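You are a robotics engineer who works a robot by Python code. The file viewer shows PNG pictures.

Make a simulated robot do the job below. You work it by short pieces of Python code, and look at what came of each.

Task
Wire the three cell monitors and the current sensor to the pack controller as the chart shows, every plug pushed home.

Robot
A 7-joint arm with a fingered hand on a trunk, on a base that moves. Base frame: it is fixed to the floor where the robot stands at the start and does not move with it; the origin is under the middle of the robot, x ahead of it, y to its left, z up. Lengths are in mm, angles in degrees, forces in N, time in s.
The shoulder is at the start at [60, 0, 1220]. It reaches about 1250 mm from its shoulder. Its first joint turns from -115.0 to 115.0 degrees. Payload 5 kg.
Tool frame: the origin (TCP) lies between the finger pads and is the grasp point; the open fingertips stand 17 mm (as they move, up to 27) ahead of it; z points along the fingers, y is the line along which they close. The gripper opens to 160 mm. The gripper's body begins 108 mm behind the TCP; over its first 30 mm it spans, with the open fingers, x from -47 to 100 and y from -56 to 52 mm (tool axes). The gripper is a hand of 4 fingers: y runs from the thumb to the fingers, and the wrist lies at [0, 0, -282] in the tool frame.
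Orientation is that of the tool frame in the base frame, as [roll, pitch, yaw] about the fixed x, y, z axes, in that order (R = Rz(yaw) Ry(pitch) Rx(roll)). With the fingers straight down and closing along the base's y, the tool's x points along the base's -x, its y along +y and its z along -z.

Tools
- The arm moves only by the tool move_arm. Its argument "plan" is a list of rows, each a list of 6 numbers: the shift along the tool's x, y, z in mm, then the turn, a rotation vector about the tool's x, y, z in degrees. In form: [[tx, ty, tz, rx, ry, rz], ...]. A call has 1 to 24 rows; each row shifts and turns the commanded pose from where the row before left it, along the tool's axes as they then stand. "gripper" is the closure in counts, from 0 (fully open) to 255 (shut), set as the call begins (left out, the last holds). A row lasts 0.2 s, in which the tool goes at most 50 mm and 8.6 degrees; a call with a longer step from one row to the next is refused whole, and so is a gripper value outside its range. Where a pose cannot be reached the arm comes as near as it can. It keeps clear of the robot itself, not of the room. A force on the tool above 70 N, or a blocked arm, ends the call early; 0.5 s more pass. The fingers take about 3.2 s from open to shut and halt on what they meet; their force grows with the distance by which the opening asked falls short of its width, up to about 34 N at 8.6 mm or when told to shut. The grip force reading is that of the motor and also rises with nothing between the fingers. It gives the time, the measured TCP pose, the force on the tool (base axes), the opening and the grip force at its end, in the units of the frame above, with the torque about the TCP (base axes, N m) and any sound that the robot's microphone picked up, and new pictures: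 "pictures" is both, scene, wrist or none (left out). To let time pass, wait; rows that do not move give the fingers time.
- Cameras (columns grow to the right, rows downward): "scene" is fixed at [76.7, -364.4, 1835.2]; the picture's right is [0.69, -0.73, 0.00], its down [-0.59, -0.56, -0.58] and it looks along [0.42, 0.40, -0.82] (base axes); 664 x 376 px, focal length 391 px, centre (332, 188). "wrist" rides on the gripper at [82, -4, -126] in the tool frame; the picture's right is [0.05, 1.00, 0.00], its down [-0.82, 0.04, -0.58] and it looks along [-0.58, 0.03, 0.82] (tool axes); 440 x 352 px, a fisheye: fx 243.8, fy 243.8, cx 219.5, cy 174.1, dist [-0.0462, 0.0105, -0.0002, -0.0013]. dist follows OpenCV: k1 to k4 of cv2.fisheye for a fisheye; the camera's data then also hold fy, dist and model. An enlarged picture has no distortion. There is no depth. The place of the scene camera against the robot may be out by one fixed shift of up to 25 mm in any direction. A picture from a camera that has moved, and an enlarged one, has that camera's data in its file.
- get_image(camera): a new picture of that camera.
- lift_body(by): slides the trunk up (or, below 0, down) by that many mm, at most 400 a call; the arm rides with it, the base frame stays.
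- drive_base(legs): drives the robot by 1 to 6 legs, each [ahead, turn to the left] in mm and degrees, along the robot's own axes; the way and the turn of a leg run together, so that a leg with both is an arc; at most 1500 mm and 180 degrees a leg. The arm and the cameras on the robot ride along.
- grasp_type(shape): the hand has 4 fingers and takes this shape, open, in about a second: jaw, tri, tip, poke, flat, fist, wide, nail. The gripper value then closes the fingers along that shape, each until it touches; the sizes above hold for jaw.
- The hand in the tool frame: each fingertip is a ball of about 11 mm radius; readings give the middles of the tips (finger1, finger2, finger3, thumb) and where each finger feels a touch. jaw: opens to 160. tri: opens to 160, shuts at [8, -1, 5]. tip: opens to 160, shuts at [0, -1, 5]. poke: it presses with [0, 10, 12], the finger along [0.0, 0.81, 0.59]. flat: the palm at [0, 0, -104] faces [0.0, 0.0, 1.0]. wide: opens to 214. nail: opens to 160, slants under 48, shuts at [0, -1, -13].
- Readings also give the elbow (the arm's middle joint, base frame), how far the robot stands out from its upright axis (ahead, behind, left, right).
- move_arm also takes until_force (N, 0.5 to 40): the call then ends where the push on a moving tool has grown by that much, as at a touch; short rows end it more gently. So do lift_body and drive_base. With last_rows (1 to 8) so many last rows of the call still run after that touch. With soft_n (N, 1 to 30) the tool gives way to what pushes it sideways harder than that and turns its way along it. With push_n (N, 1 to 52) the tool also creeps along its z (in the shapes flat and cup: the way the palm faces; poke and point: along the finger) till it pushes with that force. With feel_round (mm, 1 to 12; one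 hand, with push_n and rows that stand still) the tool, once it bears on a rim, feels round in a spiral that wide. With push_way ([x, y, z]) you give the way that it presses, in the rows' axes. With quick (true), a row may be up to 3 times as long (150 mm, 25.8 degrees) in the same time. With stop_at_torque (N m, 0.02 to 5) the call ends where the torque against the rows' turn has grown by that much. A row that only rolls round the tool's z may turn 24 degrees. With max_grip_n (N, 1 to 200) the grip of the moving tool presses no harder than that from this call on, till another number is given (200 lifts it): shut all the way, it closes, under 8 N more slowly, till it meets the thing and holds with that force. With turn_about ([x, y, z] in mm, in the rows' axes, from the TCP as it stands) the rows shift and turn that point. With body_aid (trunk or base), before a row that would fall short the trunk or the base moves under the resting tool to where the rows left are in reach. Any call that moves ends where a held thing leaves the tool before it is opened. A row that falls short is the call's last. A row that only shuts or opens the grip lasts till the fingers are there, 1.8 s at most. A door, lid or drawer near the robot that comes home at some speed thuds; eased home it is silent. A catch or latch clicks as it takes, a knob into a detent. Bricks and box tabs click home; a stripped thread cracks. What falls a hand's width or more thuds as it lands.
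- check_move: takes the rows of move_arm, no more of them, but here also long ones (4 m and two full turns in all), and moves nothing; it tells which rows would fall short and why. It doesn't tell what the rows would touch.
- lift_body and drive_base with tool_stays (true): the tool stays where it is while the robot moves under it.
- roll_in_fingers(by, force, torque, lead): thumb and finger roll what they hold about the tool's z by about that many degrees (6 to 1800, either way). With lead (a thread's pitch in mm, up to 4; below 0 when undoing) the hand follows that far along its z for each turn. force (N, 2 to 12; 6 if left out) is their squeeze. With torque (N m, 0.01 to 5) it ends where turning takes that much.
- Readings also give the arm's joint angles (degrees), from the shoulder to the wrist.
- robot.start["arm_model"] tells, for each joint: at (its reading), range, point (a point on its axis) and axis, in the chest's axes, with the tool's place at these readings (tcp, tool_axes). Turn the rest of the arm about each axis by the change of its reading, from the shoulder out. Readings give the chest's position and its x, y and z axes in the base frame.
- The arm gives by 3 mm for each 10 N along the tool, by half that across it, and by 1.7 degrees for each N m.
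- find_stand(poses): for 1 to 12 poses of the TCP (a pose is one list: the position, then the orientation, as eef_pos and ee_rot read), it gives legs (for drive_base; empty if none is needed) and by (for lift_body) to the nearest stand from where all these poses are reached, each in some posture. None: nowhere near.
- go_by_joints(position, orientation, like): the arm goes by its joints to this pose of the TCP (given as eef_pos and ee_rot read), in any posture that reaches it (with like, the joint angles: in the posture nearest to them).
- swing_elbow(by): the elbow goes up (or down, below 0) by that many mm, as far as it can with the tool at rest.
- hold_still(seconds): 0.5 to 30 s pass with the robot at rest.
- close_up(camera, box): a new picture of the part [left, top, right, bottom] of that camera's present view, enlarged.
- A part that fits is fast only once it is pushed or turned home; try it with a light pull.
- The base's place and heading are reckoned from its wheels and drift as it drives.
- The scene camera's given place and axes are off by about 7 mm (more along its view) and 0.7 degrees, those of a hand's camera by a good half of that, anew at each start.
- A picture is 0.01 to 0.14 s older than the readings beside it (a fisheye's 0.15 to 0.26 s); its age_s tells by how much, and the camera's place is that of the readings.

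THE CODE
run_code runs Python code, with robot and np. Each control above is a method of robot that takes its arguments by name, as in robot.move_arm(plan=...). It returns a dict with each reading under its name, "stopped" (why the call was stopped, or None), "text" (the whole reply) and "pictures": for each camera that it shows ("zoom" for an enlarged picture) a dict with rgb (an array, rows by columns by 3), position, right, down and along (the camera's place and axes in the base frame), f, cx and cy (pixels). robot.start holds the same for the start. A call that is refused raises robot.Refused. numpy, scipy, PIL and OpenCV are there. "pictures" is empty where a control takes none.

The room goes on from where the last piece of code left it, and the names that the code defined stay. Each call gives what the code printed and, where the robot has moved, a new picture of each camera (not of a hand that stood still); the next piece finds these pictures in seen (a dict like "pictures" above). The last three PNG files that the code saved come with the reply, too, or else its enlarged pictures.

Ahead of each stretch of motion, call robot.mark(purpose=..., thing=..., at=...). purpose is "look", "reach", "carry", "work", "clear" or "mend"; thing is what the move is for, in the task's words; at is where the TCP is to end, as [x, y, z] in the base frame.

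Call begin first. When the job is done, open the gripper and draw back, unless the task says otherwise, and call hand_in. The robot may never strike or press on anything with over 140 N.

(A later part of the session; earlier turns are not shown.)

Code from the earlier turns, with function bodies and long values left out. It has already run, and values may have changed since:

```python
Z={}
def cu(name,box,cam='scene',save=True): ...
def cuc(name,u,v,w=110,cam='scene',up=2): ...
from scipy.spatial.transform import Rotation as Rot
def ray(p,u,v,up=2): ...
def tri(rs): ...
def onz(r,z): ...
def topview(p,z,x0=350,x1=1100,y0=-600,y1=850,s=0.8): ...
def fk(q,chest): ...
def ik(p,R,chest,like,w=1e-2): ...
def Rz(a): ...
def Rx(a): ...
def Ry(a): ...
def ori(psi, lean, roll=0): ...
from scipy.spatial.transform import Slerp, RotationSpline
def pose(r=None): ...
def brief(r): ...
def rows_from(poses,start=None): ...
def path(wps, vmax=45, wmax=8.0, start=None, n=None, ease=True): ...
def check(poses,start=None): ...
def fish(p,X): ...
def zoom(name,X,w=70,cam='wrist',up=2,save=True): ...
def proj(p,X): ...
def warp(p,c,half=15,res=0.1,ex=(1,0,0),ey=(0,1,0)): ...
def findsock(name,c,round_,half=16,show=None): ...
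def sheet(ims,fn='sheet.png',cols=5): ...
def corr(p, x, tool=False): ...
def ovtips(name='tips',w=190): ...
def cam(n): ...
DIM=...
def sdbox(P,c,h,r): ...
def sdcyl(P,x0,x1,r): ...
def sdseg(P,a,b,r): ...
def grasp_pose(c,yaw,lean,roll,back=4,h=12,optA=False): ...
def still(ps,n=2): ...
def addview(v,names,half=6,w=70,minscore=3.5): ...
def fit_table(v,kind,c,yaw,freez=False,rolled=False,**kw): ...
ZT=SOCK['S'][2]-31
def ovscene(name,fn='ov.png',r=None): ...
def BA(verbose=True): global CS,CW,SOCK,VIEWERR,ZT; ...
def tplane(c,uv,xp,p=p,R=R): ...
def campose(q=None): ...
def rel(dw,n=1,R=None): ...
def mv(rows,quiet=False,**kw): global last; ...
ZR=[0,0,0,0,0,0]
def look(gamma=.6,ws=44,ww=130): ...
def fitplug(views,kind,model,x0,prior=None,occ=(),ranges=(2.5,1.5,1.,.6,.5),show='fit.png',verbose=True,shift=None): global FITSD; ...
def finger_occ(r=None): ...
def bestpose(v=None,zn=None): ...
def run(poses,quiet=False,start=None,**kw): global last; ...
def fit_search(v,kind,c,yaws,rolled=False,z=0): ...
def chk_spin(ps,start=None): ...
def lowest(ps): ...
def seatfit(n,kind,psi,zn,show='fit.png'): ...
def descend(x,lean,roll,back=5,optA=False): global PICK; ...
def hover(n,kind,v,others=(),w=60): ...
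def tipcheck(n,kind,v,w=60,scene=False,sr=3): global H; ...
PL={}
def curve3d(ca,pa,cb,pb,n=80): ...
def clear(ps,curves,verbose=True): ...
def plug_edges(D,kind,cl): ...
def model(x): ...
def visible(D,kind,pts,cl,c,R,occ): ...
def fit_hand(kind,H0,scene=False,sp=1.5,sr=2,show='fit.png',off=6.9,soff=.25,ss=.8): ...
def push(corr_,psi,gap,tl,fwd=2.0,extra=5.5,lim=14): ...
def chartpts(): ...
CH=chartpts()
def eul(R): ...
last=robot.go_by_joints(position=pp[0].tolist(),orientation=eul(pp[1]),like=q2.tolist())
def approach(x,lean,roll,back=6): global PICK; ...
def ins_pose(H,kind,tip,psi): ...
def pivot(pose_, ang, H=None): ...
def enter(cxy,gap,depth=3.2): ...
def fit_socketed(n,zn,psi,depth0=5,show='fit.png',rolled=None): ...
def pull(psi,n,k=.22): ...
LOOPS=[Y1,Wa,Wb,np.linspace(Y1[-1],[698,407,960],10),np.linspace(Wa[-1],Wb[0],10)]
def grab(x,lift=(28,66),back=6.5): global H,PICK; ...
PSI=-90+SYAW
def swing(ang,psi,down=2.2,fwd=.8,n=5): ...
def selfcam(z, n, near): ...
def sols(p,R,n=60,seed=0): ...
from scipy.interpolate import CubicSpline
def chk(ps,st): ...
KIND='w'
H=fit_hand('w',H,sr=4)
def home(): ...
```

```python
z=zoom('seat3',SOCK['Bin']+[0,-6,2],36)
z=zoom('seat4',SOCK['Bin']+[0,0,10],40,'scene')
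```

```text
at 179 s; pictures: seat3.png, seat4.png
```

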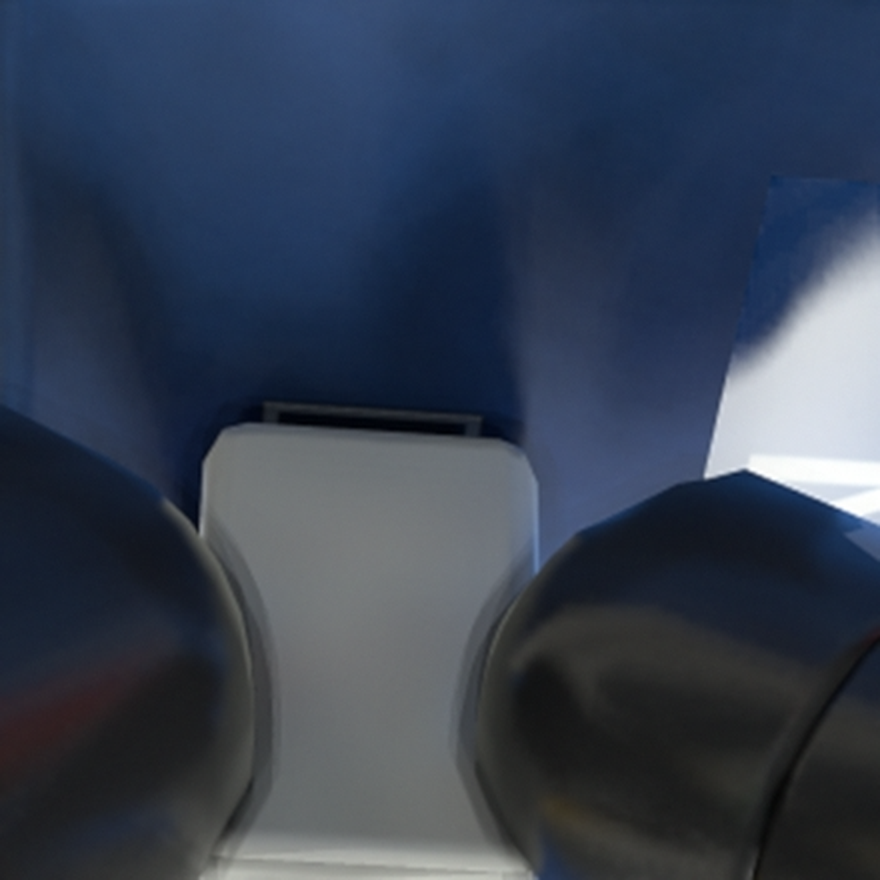

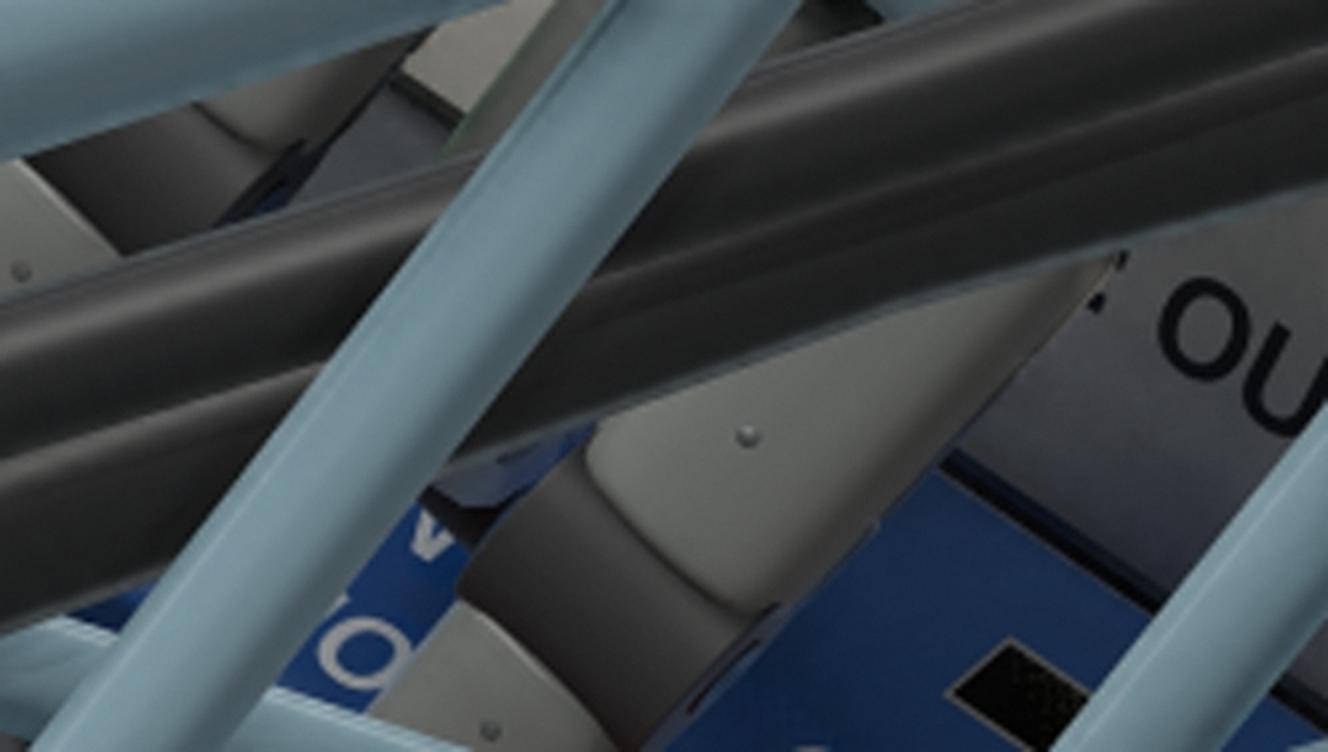

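```python
robot.mark(purpose='clear',thing='white plug in B IN',at=(pose()[0]+[0,-30,60]).tolist())
mv([ZR]*3,gripper=213)
z=zoom('seat3',SOCK['Bin']+[0,-6,2],36)
x=fit_socketed('Bin',['seat3'],PSI,depth0=14)
```

```text
{'stopped': None, 'time': 180.2, 'eef_pos': [815.5, 97.5, 919.7], 'ee_rot': [178.9, 17.2, -89.3], 'ft_force': [0.4, -1.3, 0.1], 'moment': [0.0, -0.02, -0.04], 'width': 26.5, 'gripper_force': 0.1, 'fingertips': [[30.2, 124.5, -14.8], [-0.5, 23.3, 6.9], [-30.8, 122.7, -13.5], [0.1, -25.5, 4.2]], 'joint angles': [38.4, 74.4, 54.6, 104.2, -64.9, 39.7, -134.5], 'elbow': [587.4, -275.4, 1464.9]}
mean force: [0.49, -0.87, -0.4] | joints allow a turn about the tool's z of: [360.0, -40.0]
 n 50 med err mm 0.07; shift [0.43 0.23] depth 12.9 tilt [-6.54 -0.17  1.47]
at 180 s; pictures: scene, wrist, seat3.png, fit.png
```

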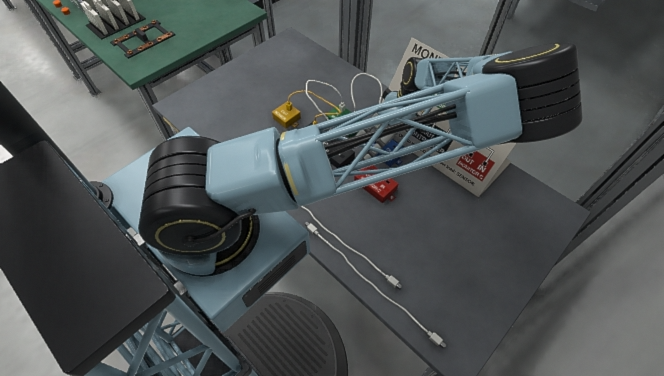

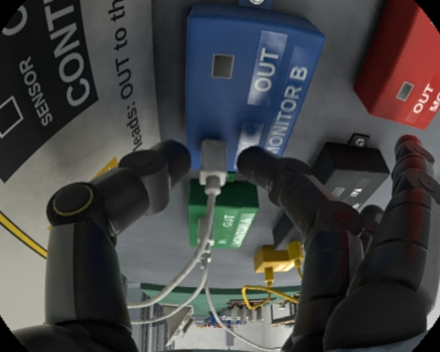

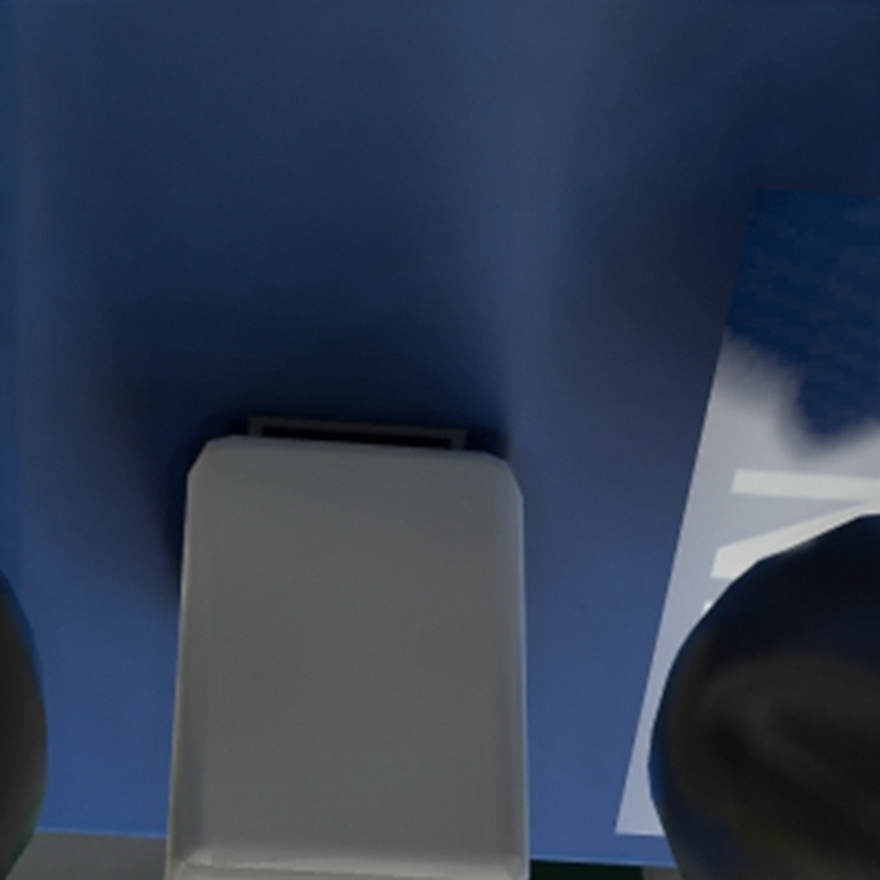

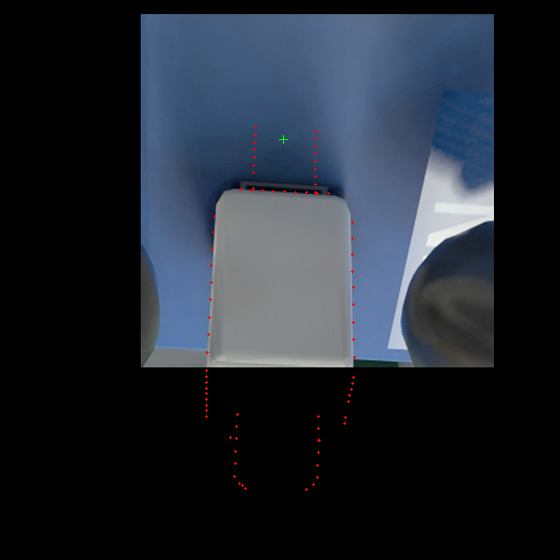

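```python
z=zoom('sA',SOCK['Aout']+[0,-6,8],36)
z=zoom('sB',SOCK['Bin']+[0,0,16],70)
x=fit_socketed('Bin',['sB'],PSI,depth0=14)
print([k for k in Z if k.startswith('seat') or k.startswith('s')])
```

```text
n 62 med err mm 0.11; shift [0.51 1.49] depth 13.1 tilt [0.17 0.17 0.36]
['s1', 's2', 's3', 'sc_S', 'sc_Cs', 'sc_Kout', 'sc_Kin', 'sc_Cout', 'sc_Cin', 'sc_Ain', 'sc_Aout', 'sc_Bin', 'sc_Bout', 'sv', 'seatS_w', 'sc_Yf', 'sc_wide', 'sc_seatS', 'seat', 'seat2', 'sc_M', 'seat3', 'seat4', 'sA', 'sB']
at 180 s; pictures: sA.png, sB.png, fit.png
```

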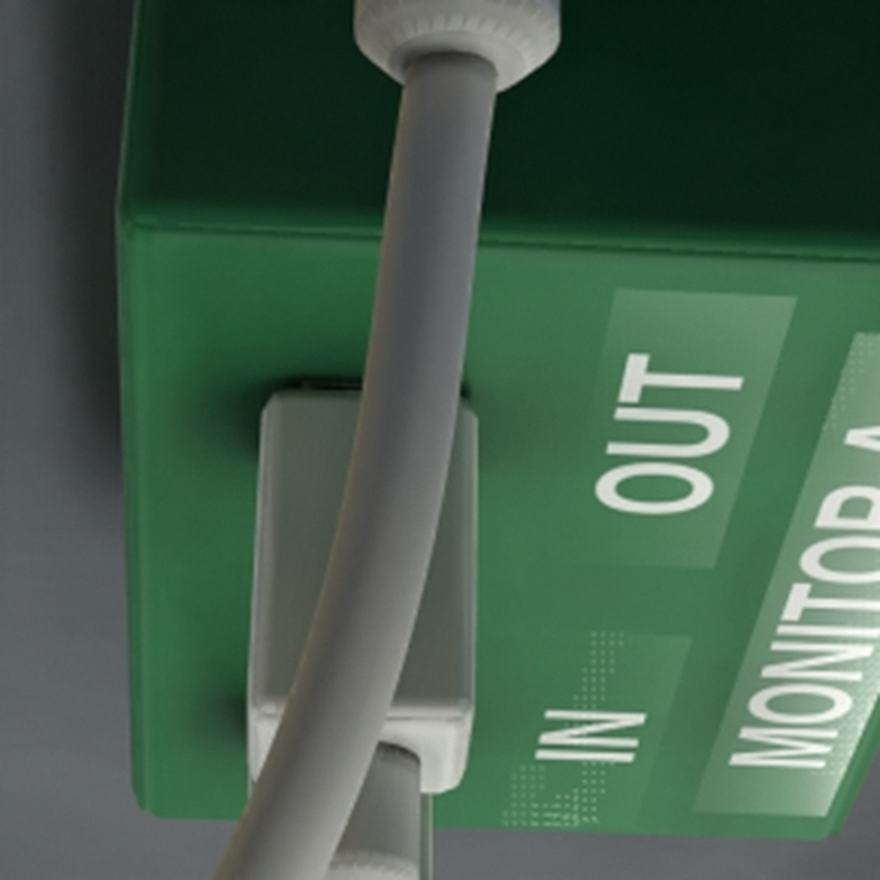

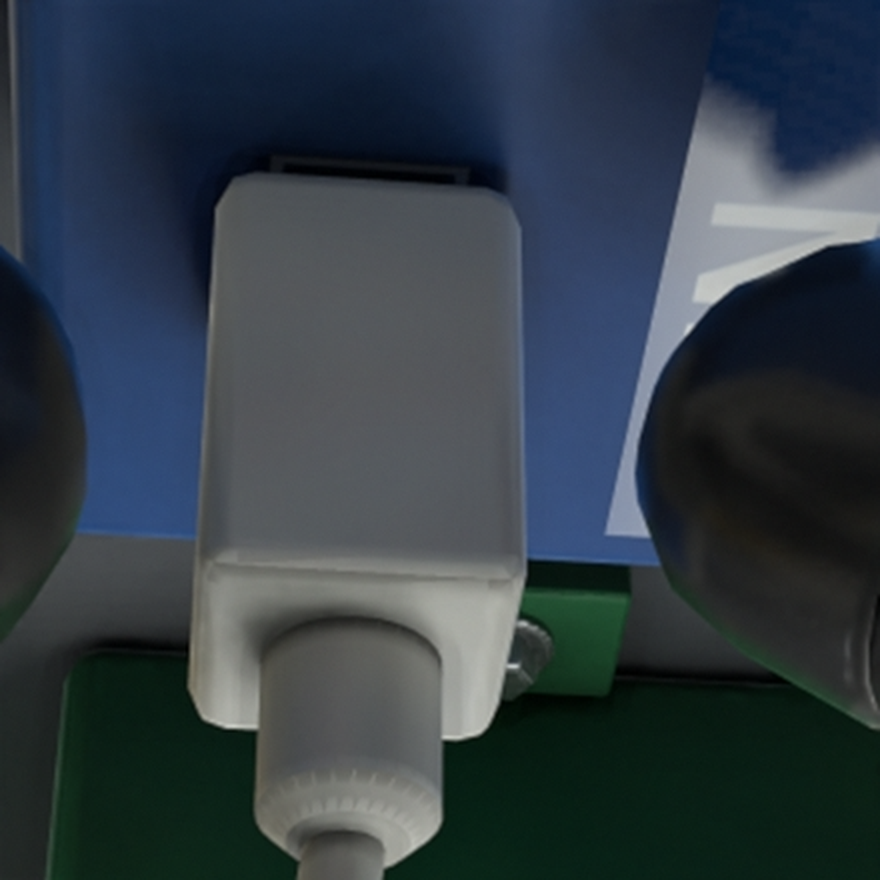

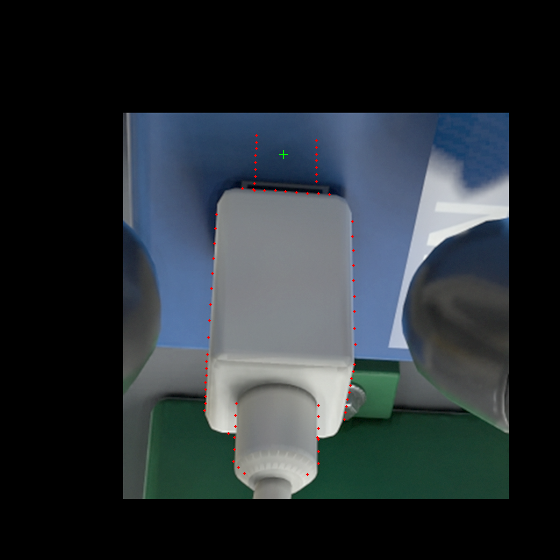

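```python
print(PL)
BL=np.array([[815.8,215.9,930],[820,218,980],[845,215,1030],[875,180,1055],[880,140,1040],[845,112,1000],[818,106,960],[814.5,106,930]])
BLd=CubicSpline(np.arange(len(BL)),BL)(np.linspace(0,len(BL)-1,60))
st=campose(); p,R=st
xP=np.array([465.4,198.4,91,0]); pg,Rg=grasp_pose(xP,xP[2],41,2,back=6.5,h=15); pre=pg+Rz(xP[2])@[-8,0,55]
pk,Rk=ins_pose(H0:=(H[0],H[1]),'w',SOCK['Kin']+[0,-30,24],PSI)
for (l2,r2) in [(0,0),(-15,0),(-15,15),(0,15),(0,-15),(10,0)]:
    wps=[(p+[0,-32,45],R),(p+[-30,-55,120],ori(-105,-12,0)),(np.array([640,40,1060]),ori(-175,l2,r2)),(np.array([490,150,1010]),ori(-255,30,2)),(pre,Rg)]
    ps=path(wps,vmax=45,start=st); print((l2,r2),len(ps),chk(ps+[(pg,Rg)],st)[:200])
clear(ps,LOOPS+[BLd]); clear(ps,[CH+[10,0,0]])
print(sols(pg,Rg,20).round(0))
```

```text
{'Q2': array([ 431.11, -386.73,  -90.57]), 'P2': array([ 472.12, -224.12,  -89.13]), 'Q1': array([436.  ,  35.62,  89.53]), 'P1': array([465.38, 198.38,  91.02]), 'M': array([ 527.65,  237.27, -103.27]), 'L': array([623.89, 648.89,  77.86]), 'N': array([449.24, 556.21, 180.51]), 'F': array([872.72, 552.22,  -1.02])}
(0, 0) 26 would fall short: row 21, 22, 23 (row 21: joint 4 at its end (1 is at the shoulder); short by 32.0 mm and 11.0 degrees; another posture of the arm reaches the last pose; with body_aid the robot looks 
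(-15, 0) 27 would fall short: row 21, 22, 23 (row 21: joint 4 at its end (1 is at the shoulder); short by 20.0 mm and 7.0 degrees; another posture of the arm reaches the last pose; with body_aid the robot looks f
(-15, 15) 27 would fall short: row 20, 21, 22, 23 (row 20: joint 4 at its end (1 is at the shoulder); short by 11.0 mm and 4.0 degrees; another posture of the arm reaches the last pose; with body_aid the robot loo
(0, 15) 26 would fall short: row 21, 22, 23 (row 21: joint 4 at its end (1 is at the shoulder); short by 36.0 mm and 11.0 degrees; another posture of the arm reaches the last pose; with body_aid the robot looks 
(0, -15) 27 would fall short: row 21, 22, 23 (row 21: joint 4 at its end (1 is at the shoulder); short by 7.0 mm and 3.0 degrees; another posture of the arm reaches the last pose; with body_aid the robot looks fo
(10, 0) 26 would fall short: row 21, 22, 23 (row 21: joint 4 at its end (1 is at the shoulder); short by 25.0 mm and 8.0 degrees; another posture of the arm reaches the last pose; with body_aid the robot looks f
14/14(891) 31/9(930) 55/9(971) 77/9(992) 88/9(998) 101/9(1002) 111/3(1006) 108/3(1010) 106/3(1013) 105/3(1015) 105/3(1017) 106/3(1018) 107/3(1020) 110/3(1020) 112/3(1019) 112/3(1018) 112/3(1016) 112/3(1013) 113/3(1009) 116/3(1004) 119/3(997) 120/3(990) 122/0(982) 122/0(961) 125/0(919) 125/1(902)
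41/11(891) 63/11(930) 99/11(971) 127/11(992) 144/11(998) 161/11(1002) 179/11(1006) 197/9(1010) 213/9(1013) 230/9(1015) 246/9(1017) 260/3(1018) 261/3(1020) 264/3(1020) 267/3(1019) 270/3(1018) 273/3(1016) 276/3(1013) 279/3(1009) 282/3(1004) 285/3(997) 289/3(990) 294/3(982) 296/3(961) 294/4(919) 294/4(902)
[[ -51.   85.  -37.  143.  126.   98. -103.  518.  373. 1365.]
 [  -6.   68.   -4.  143.  121.   55. -131.  661.   50. 1507.]
 [  23.   71.   18.  143.  -46.  -32.   23.  638. -177. 1480.]
 [  27.   73.   22.  143.  -42.  -28.   16.  628. -208. 1468.]
 [  27.   73.   22.  143.  139.   28. -164.  627. -210. 1468.]
 [  29.   74.   23.  143.  -39.  -27.   12.  621. -224. 1462.]
 [  37.   77.   29.  143.  -23.  -22.   -7.  593. -283. 1431.]
 [  38.   78.   29.  143.  158.   22.  172.  591. -286. 1429.]
 [  40.   79.   31.  143.  164.   21.  164.  580. -303. 1418.]
 [  40.   79.   31.  143.  164.   21.  164.  580. -303. 1418.]
 [  43.   81.   33.  143.   -8.  -20.  -25.  567. -322. 1403.]
 [  47.   84.   36.  143.    6.  -20.  -41.  544. -350. 1379.]
 [  48.   84.   36.  143.    9.  -20.  -45.  538. -356. 1373.]
 [  52.   87.   39.  143. -160.   22.  122.  516. -377. 1350.]
 [  52.   87.   39.  143.   20.  -22.  -58.  516. -377. 1350.]
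 [  61.   95.   44.  143. -138.   28.   95.  452. -418. 1283.]
 [  67.  101.   47.  143.   50.  -35.  -96.  404. -433. 1233.]]
at 180 s; pictures: scene, wrist
```

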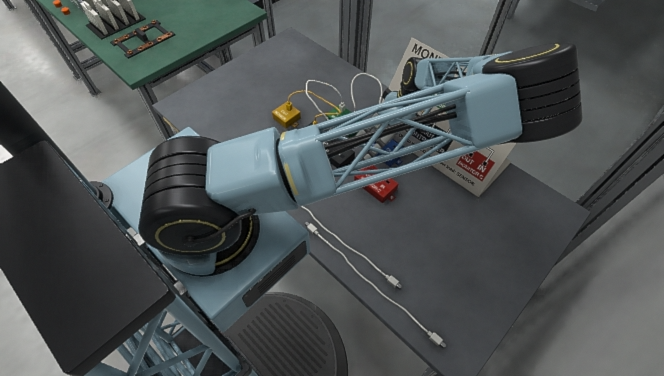

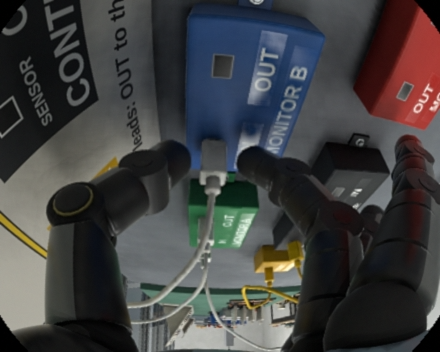

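```python
robot.mark(purpose='clear',thing='white plug in B IN',at=(pose()[0]+[0,-35,150]).tolist())
mv(rel([0,-12,8],1,R)+rel([0,-23,14],1,R),quiet=True,gripper=207)
last=robot.lift_body(by=125); brief(last); ch=np.array(last['chest position'])
st=campose(); p,R=st
for (l2,r2) in [(0,0),(-15,0),(-15,15),(0,15),(0,-15),(10,0)]:
    wps=[(np.array([650,40,1065]),ori(-170,l2,r2)),(np.array([490,150,1005]),ori(-255,30,2)),(pre,Rg)]
    ps=path(wps,vmax=45,start=st); print((l2,r2),len(ps),chk(ps+[(pg,Rg)],st)[:200])
z=zoom('sBin',SOCK['Bin']+[0,0,10],30,'scene')
z=zoom('sBw',SOCK['Bin']+[0,0,10],60)
```

```text
{'stopped': None, 'time': 183.3, 'eef_pos': [816.8, 62.8, 1064.4], 'ee_rot': [178.9, 17.2, -89.3], 'ft_force': [0.6, 0.2, 0.0], 'moment': [0.04, 0.0, 0.02], 'width': 28.7, 'gripper_force': 0.1, 'fingertips': [[30.2, 124.5, -14.8], [-0.8, 25.0, 6.8], [-29.4, 124.0, -14.9], [-0.6, -27.1, 4.2]], 'joint angles': [42.4, 73.3, 56.3, 104.7, -63.0, 42.0, -138.3], 'elbow': [566.8, -301.4, 1598.3]}
(0, 0) 25 every row is in reach
(-15, 0) 25 every row is in reach
(-15, 15) 25 every row is in reach
(0, 15) 25 every row is in reach
(0, -15) 26 every row is in reach
(10, 0) 25 every row is in reach
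at 183 s; pictures: scene, wrist, sBin.png, sBw.png
```

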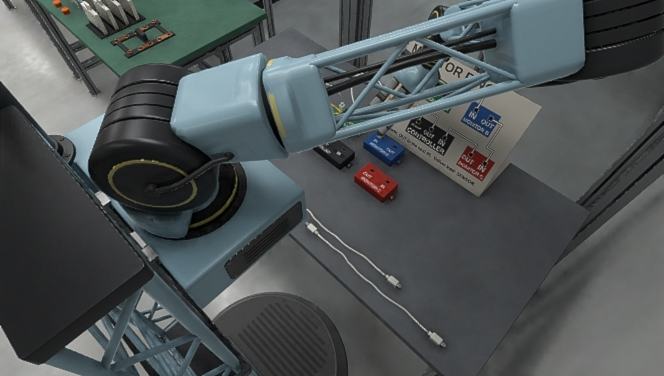

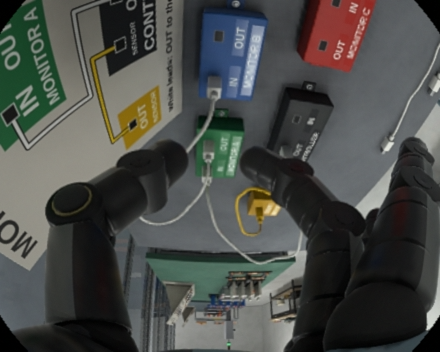

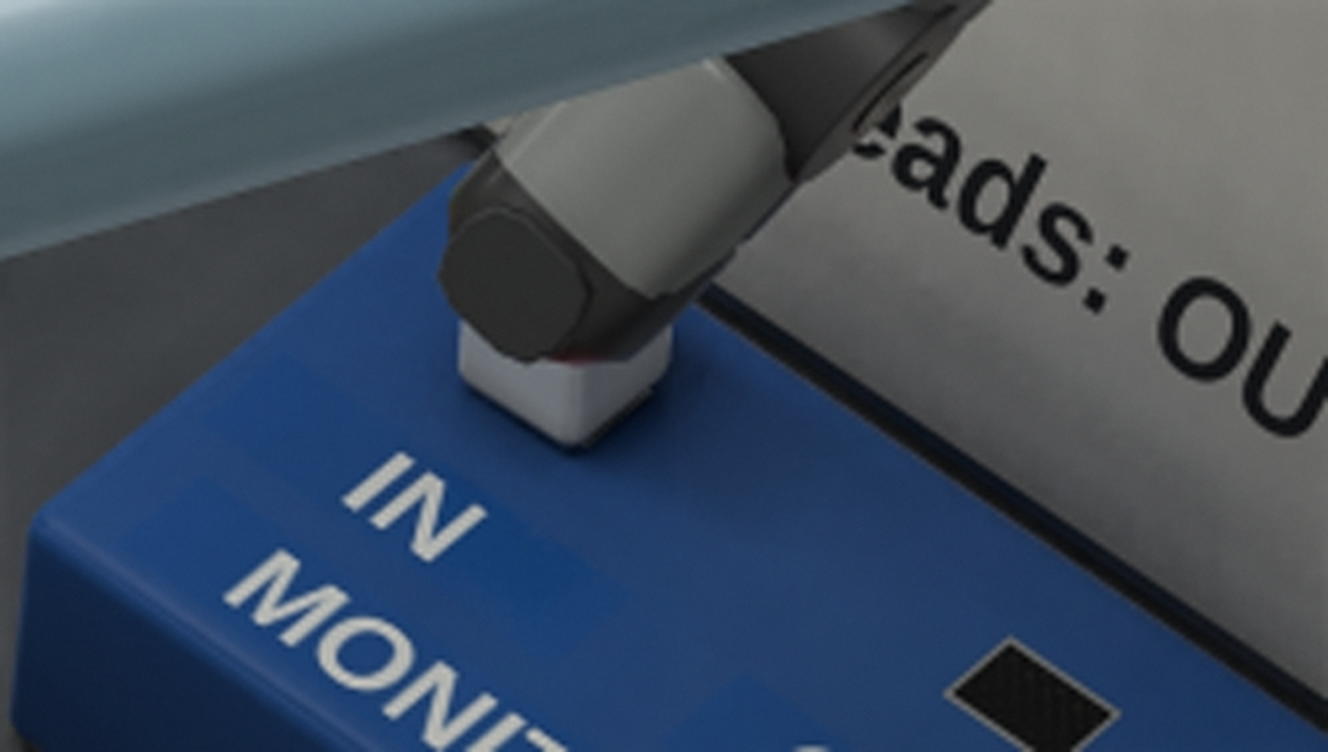

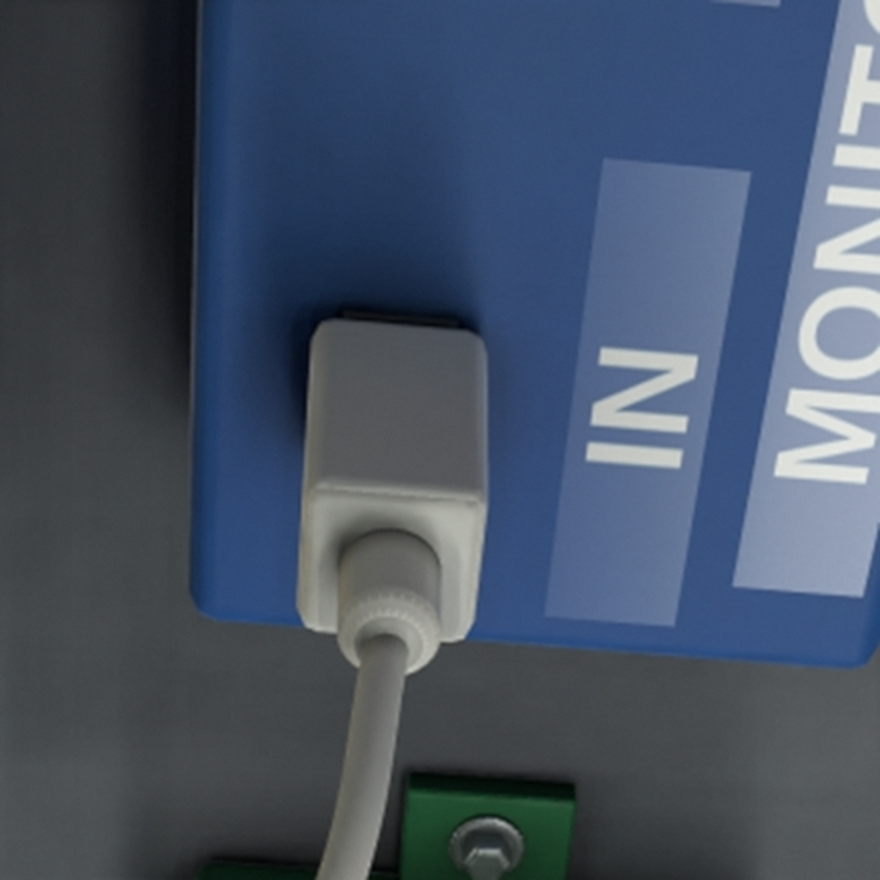

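```python
THING='left plug of the third white lead'; DEST=(SOCK['Kin']+[0,0,25]).tolist(); ROLLED=False
wps=[(np.array([650,40,1065]),ori(-170,0,0)),(np.array([490,150,1005]),ori(-255,30,2)),(pre,Rg)]
ps=path(wps,vmax=45,start=st); chk_spin(ps,st); clear(ps,LOOPS+[BLd])
robot.mark(purpose='reach',thing=THING,at=pg.tolist())
run(still(ps,2),start=st,gripper=207)
zoom('pk0',[xP[0],xP[1],ZT+8],100,save=False); xP=fit_table(['pk0'],KIND,xP,xP[2],rolled=ROLLED)
```

```text
rows 25 sum turn [-18.74  46.75 173.97] max 41.0 7.9
67/14(1016) 79/9(1016) 91/9(1017) 103/9(1017) 115/9(1018) 118/3(1018) 114/3(1019) 112/3(1019) 110/3(1020) 109/3(1020) 110/3(1021) 112/3(1021) 114/3(1020) 114/3(1019) 113/3(1017) 113/3(1014) 112/3(1010) 113/3(1006) 115/3(1000) 118/3(993) 119/3(986) 121/0(977) 121/0(957) 125/0(918) 125/1(902)
{'stopped': None, 'time': 189.7, 'eef_pos': [465.0, 182.9, 932.9], 'ee_rot': [177.4, -41.0, 92.6], 'ft_force': [0.7, 0.3, 0.2], 'moment': [-0.02, -0.02, 0.07], 'width': 28.8, 'gripper_force': 0.0, 'fingertips': [[30.2, 124.5, -14.8], [-0.8, 25.0, 6.8], [-29.4, 124.0, -14.9], [-0.6, -27.1, 4.2]], 'joint angles': [28.0, 81.4, 19.1, 136.8, -42.8, -28.5, 12.5], 'elbow': [632.3, -220.9, 1518.6]}
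mean force: [-0.17, 0.05, -0.29] | joints allow a turn about the tool's z of: [230.0, -250.0]
err [ 0.   0.5 -0.7] [-0.04 -0.12 -0.21]
 n 90 med err mm 0.09;['pk0'] [468.38 199.18  90.45  -0.01] z 868.4442250102892
at 190 s; pictures: scene, wrist, fit.png
```

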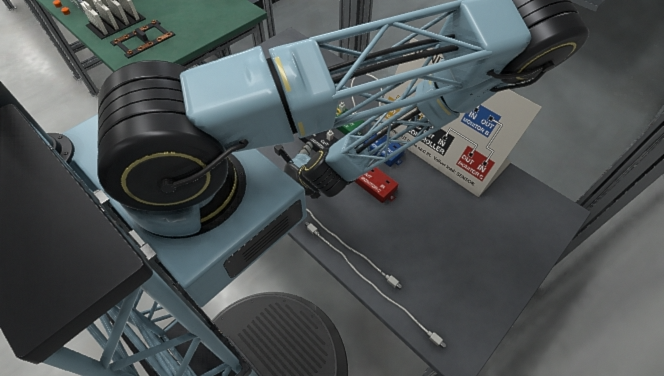

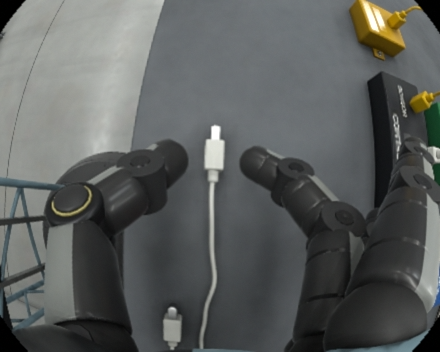

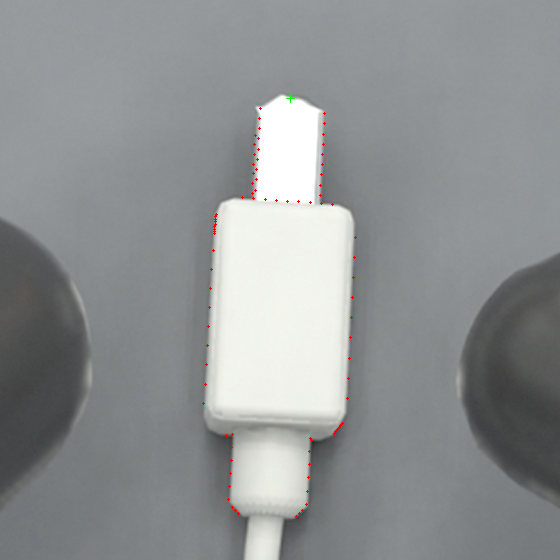

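```python
xP[0]-=1.0
xP=descend(xP,41,2,6.5)
```

```text
{'stopped': "stopped in row 13: the force on the tool changed by as much as was asked; the commanded pose now lies on the row's line, as far along as the tool got", 'time': 192.9, 'eef_pos': [466.9, 191.6, 879.8], 'ee_rot': [177.5, -40.9, 92.5], 'ft_force': [-0.2, -0.4, 1.1], 'moment': [0.01, 0.03, 0.01], 'width': 29.3, 'gripper_force': 0.0, 'fingertips': [[30.2, 124.5, -14.8], [-0.8, 25.0, 6.8], [-29.4, 124.0, -14.9], [0.6, -26.4, 4.2]], 'joint angles': [26.9, 87.3, 18.5, 131.3, -43.1, -28.5, 11.7], 'elbow': [634.9, -214.6, 1456.5]}
touch: [-, -, -, [-8.0, -31.2, 18.2]] | joints allow a turn about the tool's z of: [190.0, -250.0] | stopped in row 13: the force on the tool changed by as much as was asked; the commanded pose now lies on the row's line, as far along as the tool got
err [-1.1  1.4  6.6] [-0.03 -0.    0.43]
pinch height 15.611952597777417
 n 90 med err mm 0.08;['pk'] [467.06 199.78  90.64  -0.01] z 868.4417823570798
pinch rel plug [-5.7   0.86  7.86]
at 193 s; pictures: scene, wrist, fit.png
```

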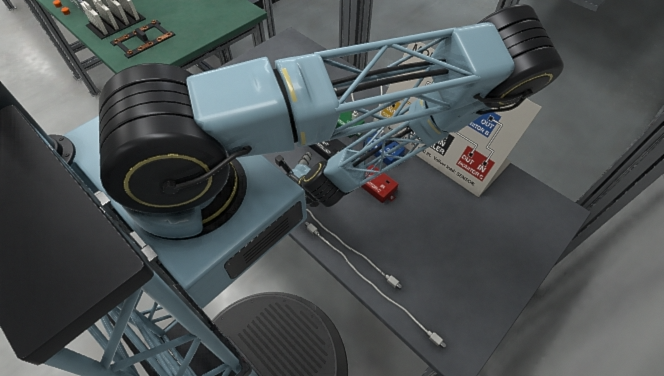

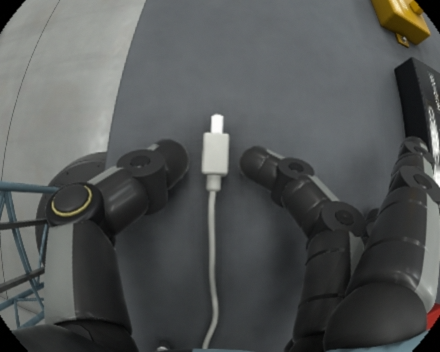

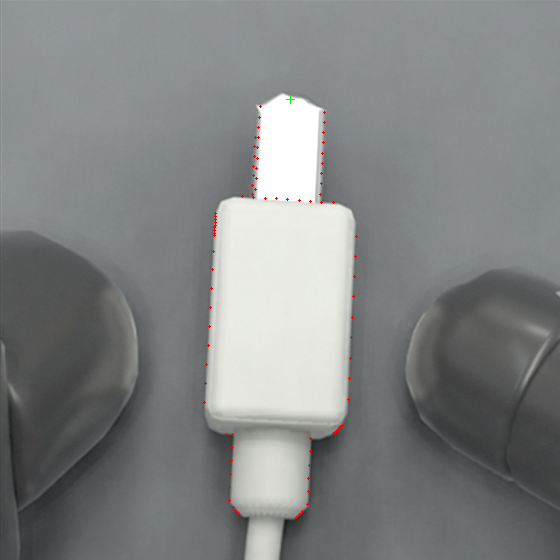

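```python
grab(xP,lift=(24,66))
st=campose(); p,R=st
ph,Rh=ins_pose(H,'w',SOCK['Kin']+[0,-30,24],PSI); print(ph,eul(Rh))
res=[]
for (l1,l2) in [(25,0),(15,-15),(30,10)]:
    wps=[(np.array([510,150,990]),ori(55,l1,0)),(np.array([585,125,1005]),ori(0,l2,0)),(np.array([670,108,995]),ori(-65,-35,0)),(ph,Rh)]
    ps=path(wps,vmax=42,start=st); print((l1,l2),len(ps),chk(ps+[ins_pose(H,'w',SOCK['Kin']+[0,0,-14],PSI)],st)[:170]); res.append(ps)
ps=res[0]; chk_spin(ps,st); clear(ps,LOOPS+[BLd])
```

```text
{'stopped': None, 'time': 194.9, 'eef_pos': [468.7, 189.4, 882.4], 'ee_rot': [176.7, -41.1, 92.7], 'ft_force': [2.2, -0.4, 3.7], 'moment': [-0.13, -0.46, -0.11], 'width': 12.4, 'gripper_force': 7.7, 'fingertips': [[30.2, 106.1, -0.7], [1.0, 15.1, 6.0], [-29.4, 110.1, -3.9], [-0.3, -20.0, 3.9]], 'joint angles': [27.2, 87.5, 18.4, 131.4, -43.3, -29.2, 11.4], 'elbow': [634.0, -217.7, 1461.2]}
mean force: [0.47, -0.02, 1.22] | touch: [-, [-0.1, 7.6, 6.5], [-36.8, 110.5, 3.3], [0.2, -8.6, 4.1]] | joints allow a turn about the tool's z of: [190.0, -250.0]
{'stopped': None, 'time': 196.5, 'eef_pos': [469.3, 168.4, 954.2], 'ee_rot': [177.4, -41.3, 92.3], 'ft_force': [0.2, 1.1, -0.2], 'moment': [-0.01, -0.01, 0.03], 'width': 12.2, 'gripper_force': 6.3, 'fingertips': [[29.9, 94.1, 5.0], [1.0, 15.1, 6.0], [-30.4, 95.4, 3.4], [-0.3, -20.0, 3.9]], 'joint angles': [31.6, 78.5, 20.3, 138.9, -44.4, -25.8, 13.0], 'elbow': [615.9, -248.5, 1534.7]}
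touch: [-, [-0.2, 7.1, 6.2], -, [-0.6, -9.9, 5.2]] | joints allow a turn about the tool's z of: [250.0, -250.0]
 n 62 med err mm 0.11;
 dx [ 0.46 -1.83 -1.14  0.52 -1.42 -0.5   0.    0.   -1.75]
 pinch in plug frame [-5.55 -1.01  7.08] axis in tool [ 0.74 -0.01  0.67] angle from z 47.6 y in tool [ 0.02 -1.   -0.03]
[693.85 114.96 953.95] [179.29213675000665, 47.597216830600686, -89.31855164343023]
(25, 0) 26 would fall short: row 5 (row 5: joint 4 at its end (1 is at the shoulder); short by 19.0 mm and 15.0 degrees; another posture of the arm reaches the last pose; with body_
(15, -15) 27 every row is in reach
(30, 10) 27 would fall short: row 4, 5, 6, 7, 8 (row 4: joint 4 at its end (1 is at the shoulder); short by 10.0 mm and 7.0 degrees; another posture of the arm reaches the last pose;
rows 26 sum turn [  5.34 -83.08 166.22] max 17.2 8.0
123/0(927) 120/0(935) 121/0(944) 125/0(951) 132/0(957) 139/0(958) 148/0(959) 144/14(960) 138/14(961) 133/14(962) 130/14(962) 127/14(961) 125/14(960) 115/11(959) 104/11(958) 95/11(956) 90/11(955) 89/11(953) 91/11(951) 95/10(949) 98/10(947) 93/11(945) 82/11(939) 71/11(927) 61/11(912) 58/11(906)
at 196 s; pictures: scene, wrist, fit.png
```

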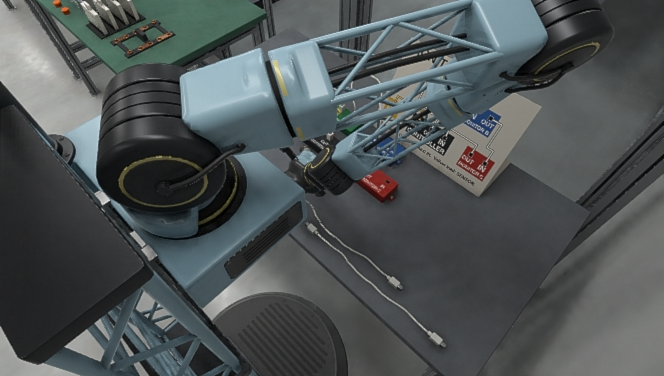

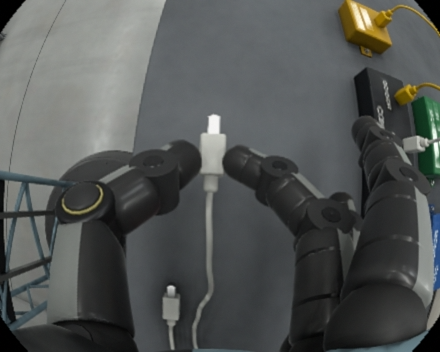

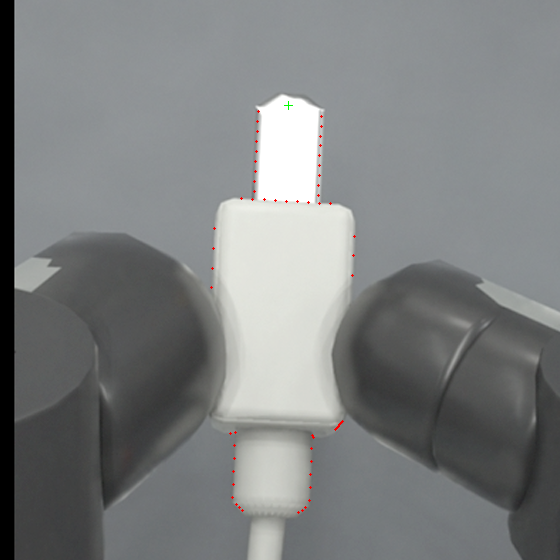

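```python
ps=res[1]; clear(ps,LOOPS+[BLd])
robot.mark(purpose='carry',thing=THING,at=ph.tolist())
run(still(ps,2),start=st)
H=fit_hand('w',H,sr=4)
st=hover('Kin','w','v27',others=['Cout'] if False else [])
z=zoom('loops',[620,20,ZT+40],170,'scene')
```

```text
123/0(926) 120/0(933) 119/0(941) 121/0(948) 125/0(950) 131/0(952) 138/0(953) 146/0(954) 150/14(955) 145/14(956) 141/14(957) 134/12(957) 130/12(957) 120/11(957) 109/11(956) 98/11(956) 90/11(955) 86/11(954) 86/11(952) 89/11(951) 95/10(949) 98/10(947) 92/11(945) 81/11(939) 70/11(926) 61/11(912) 58/11(906)
{'stopped': None, 'time': 203.0, 'eef_pos': [694.1, 115.9, 953.5], 'ee_rot': [179.6, 47.3, -89.0], 'ft_force': [0.0, -0.5, -1.2], 'moment': [-0.03, 0.01, -0.01], 'width': 11.3, 'gripper_force': 6.2, 'fingertips': [[30.2, 94.0, 4.6], [1.0, 15.1, 6.0], [-29.8, 93.6, 4.9], [-0.1, -19.4, 3.8]], 'joint angles': [2.9, 70.9, -7.5, 110.1, 84.4, 54.3, 88.2], 'elbow': [667.7, -32.8, 1600.1]}
mean force: [-0.06, -0.15, -0.24] | touch: [-, [0.4, 6.6, 5.8], -, [-1.3, -8.9, 4.7]] | joints allow a turn about the tool's z of: [80.0, -360.0]
err [-0.8  0.9 -1.6] [-0.33 -0.15  0.1 ]
 n 74 med err mm 0.10;
 dx [-0.42  0.14 -0.47  1.64  3.55 -1.18  0.    0.   -1.13]
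 pinch in plug frame [-4.92 -0.89  6.97] axis in tool [ 0.78 -0.04  0.63] angle from z 51.2 y in tool [-0.01 -1.   -0.06]
tmp [694.97 153.22 894.25] th -0.0 size 9.80 13.60 score 5.7
tip rel [  0.26 -31.02  23.39] axis [ 0.04 -0.07 -1.  ] plug y [ 1.   -0.02  0.04] viewerr [ 0.    0.55  0.16 -0.05  0.   -0.  ]
at 203 s; pictures: scene, wrist, fit.png, socks.png, loops.png
```

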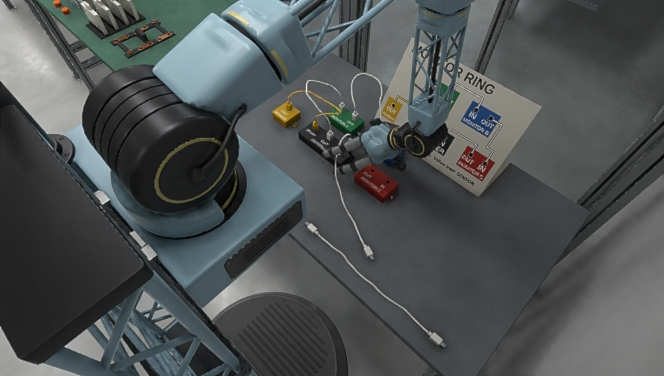

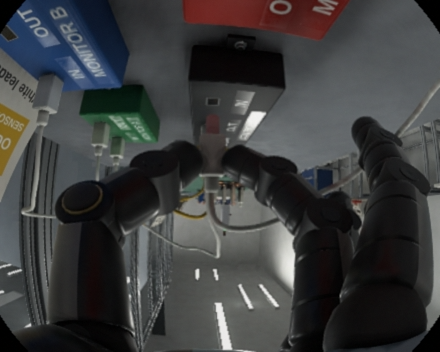

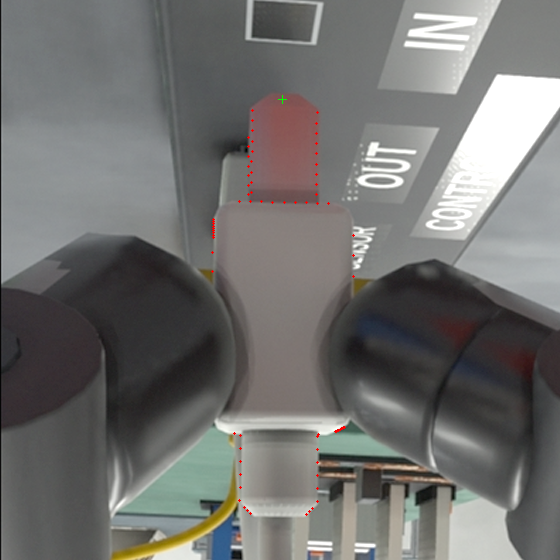

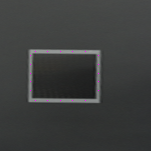

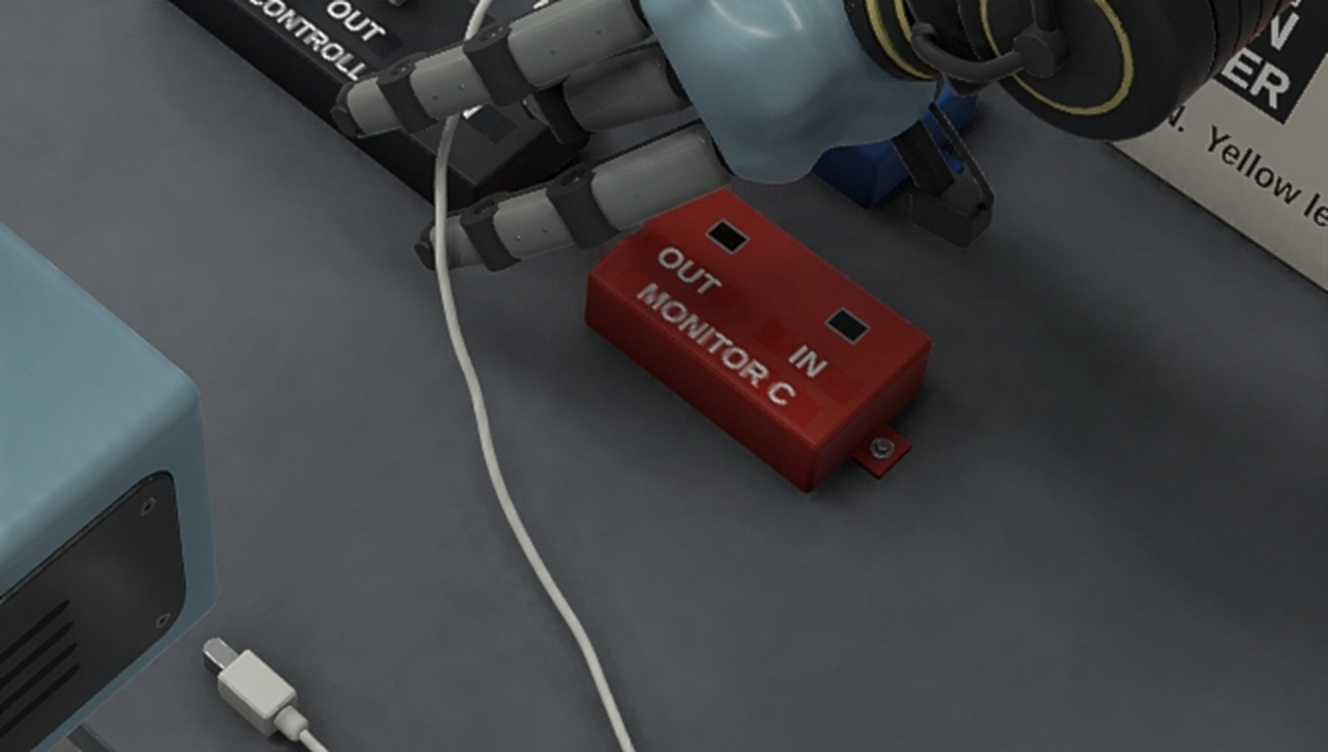

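```python
def near(n,st,v,frac=.6,h=3.5,sw=False):
    D=DIM['w']; pi_,Ri=ins_pose(H,'w',SOCK[n]+[0,0,h],PSI)
    Ri=Slerp([0,1],Rot.from_matrix([st[1],Ri]))(frac).as_matrix(); pi_=SOCK[n]+[0,0,h]-Ri@(H[0]+H[1]@[D['L']/2+D['tl'],0,0])
    fw=-(Rz(PSI)@[1,0,0])
    ps=path([(pi_-3*fw+[0,0,9],Ri),(pi_,Ri)],vmax=14,start=st)
    ex=[pivot((pi_-[0,0,7],Ri),a) for a in(8,16,24,33)] if sw else [(pi_-[0,0,20],Ri)]
    t=chk(ps+ex,st); print(t); assert 'every row' in t
    run(still(ps,2),start=st)
    return tipcheck(n,'w',v,sr=.8)
tip=near('Kin',st,'v28',frac=.7)
```

```text
every row is in reach
{'stopped': None, 'time': 204.3, 'eef_pos': [692.7, 143.9, 934.2], 'ee_rot': [177.2, 49.9, -90.8], 'ft_force': [-0.3, 0.2, 0.0], 'moment': [0.0, -0.01, -0.02], 'width': 10.9, 'gripper_force': 6.2, 'fingertips': [[30.2, 94.0, 4.6], [1.0, 15.1, 6.0], [-29.8, 93.6, 4.9], [-0.1, -19.4, 3.8]], 'joint angles': [2.0, 74.0, -6.0, 107.4, 84.8, 55.6, 89.9], 'elbow': [673.8, -21.0, 1575.1]}
mean force: [-0.07, -0.06, 0.11] | touch: [-, [0.4, 6.4, 5.7], -, [-1.2, -8.8, 5.6]] | joints allow a turn about the tool's z of: [80.0, -360.0]
err [ 0.4 -1.7  0.5] [-0.02  0.08 -0.22]
 n 74 med err mm 0.10;
 dx [ 0.2  -0.09  0.14 -0.1   0.18  0.17  0.    0.   -1.07]
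 pinch in plug frame [-5.16 -0.97  6.96] axis in tool [ 0.78 -0.04  0.62] angle from z 51.3 y in tool [-0.   -1.   -0.06]
 tip rel socket [ 0.32 -1.87  3.69] by eef [-1.03 -1.77  4.7 ] axis [ 0.01 -0.02 -1.  ] plug y [ 1.   -0.02  0.01]
tmp [695.44 153.54 894.18] th -0.0 size 9.80 13.60 score 4.8
 tip rel seen socket [-0.2  -0.03  3.69]
at 204 s; pictures: scene, wrist, fit.png, tip.png
```

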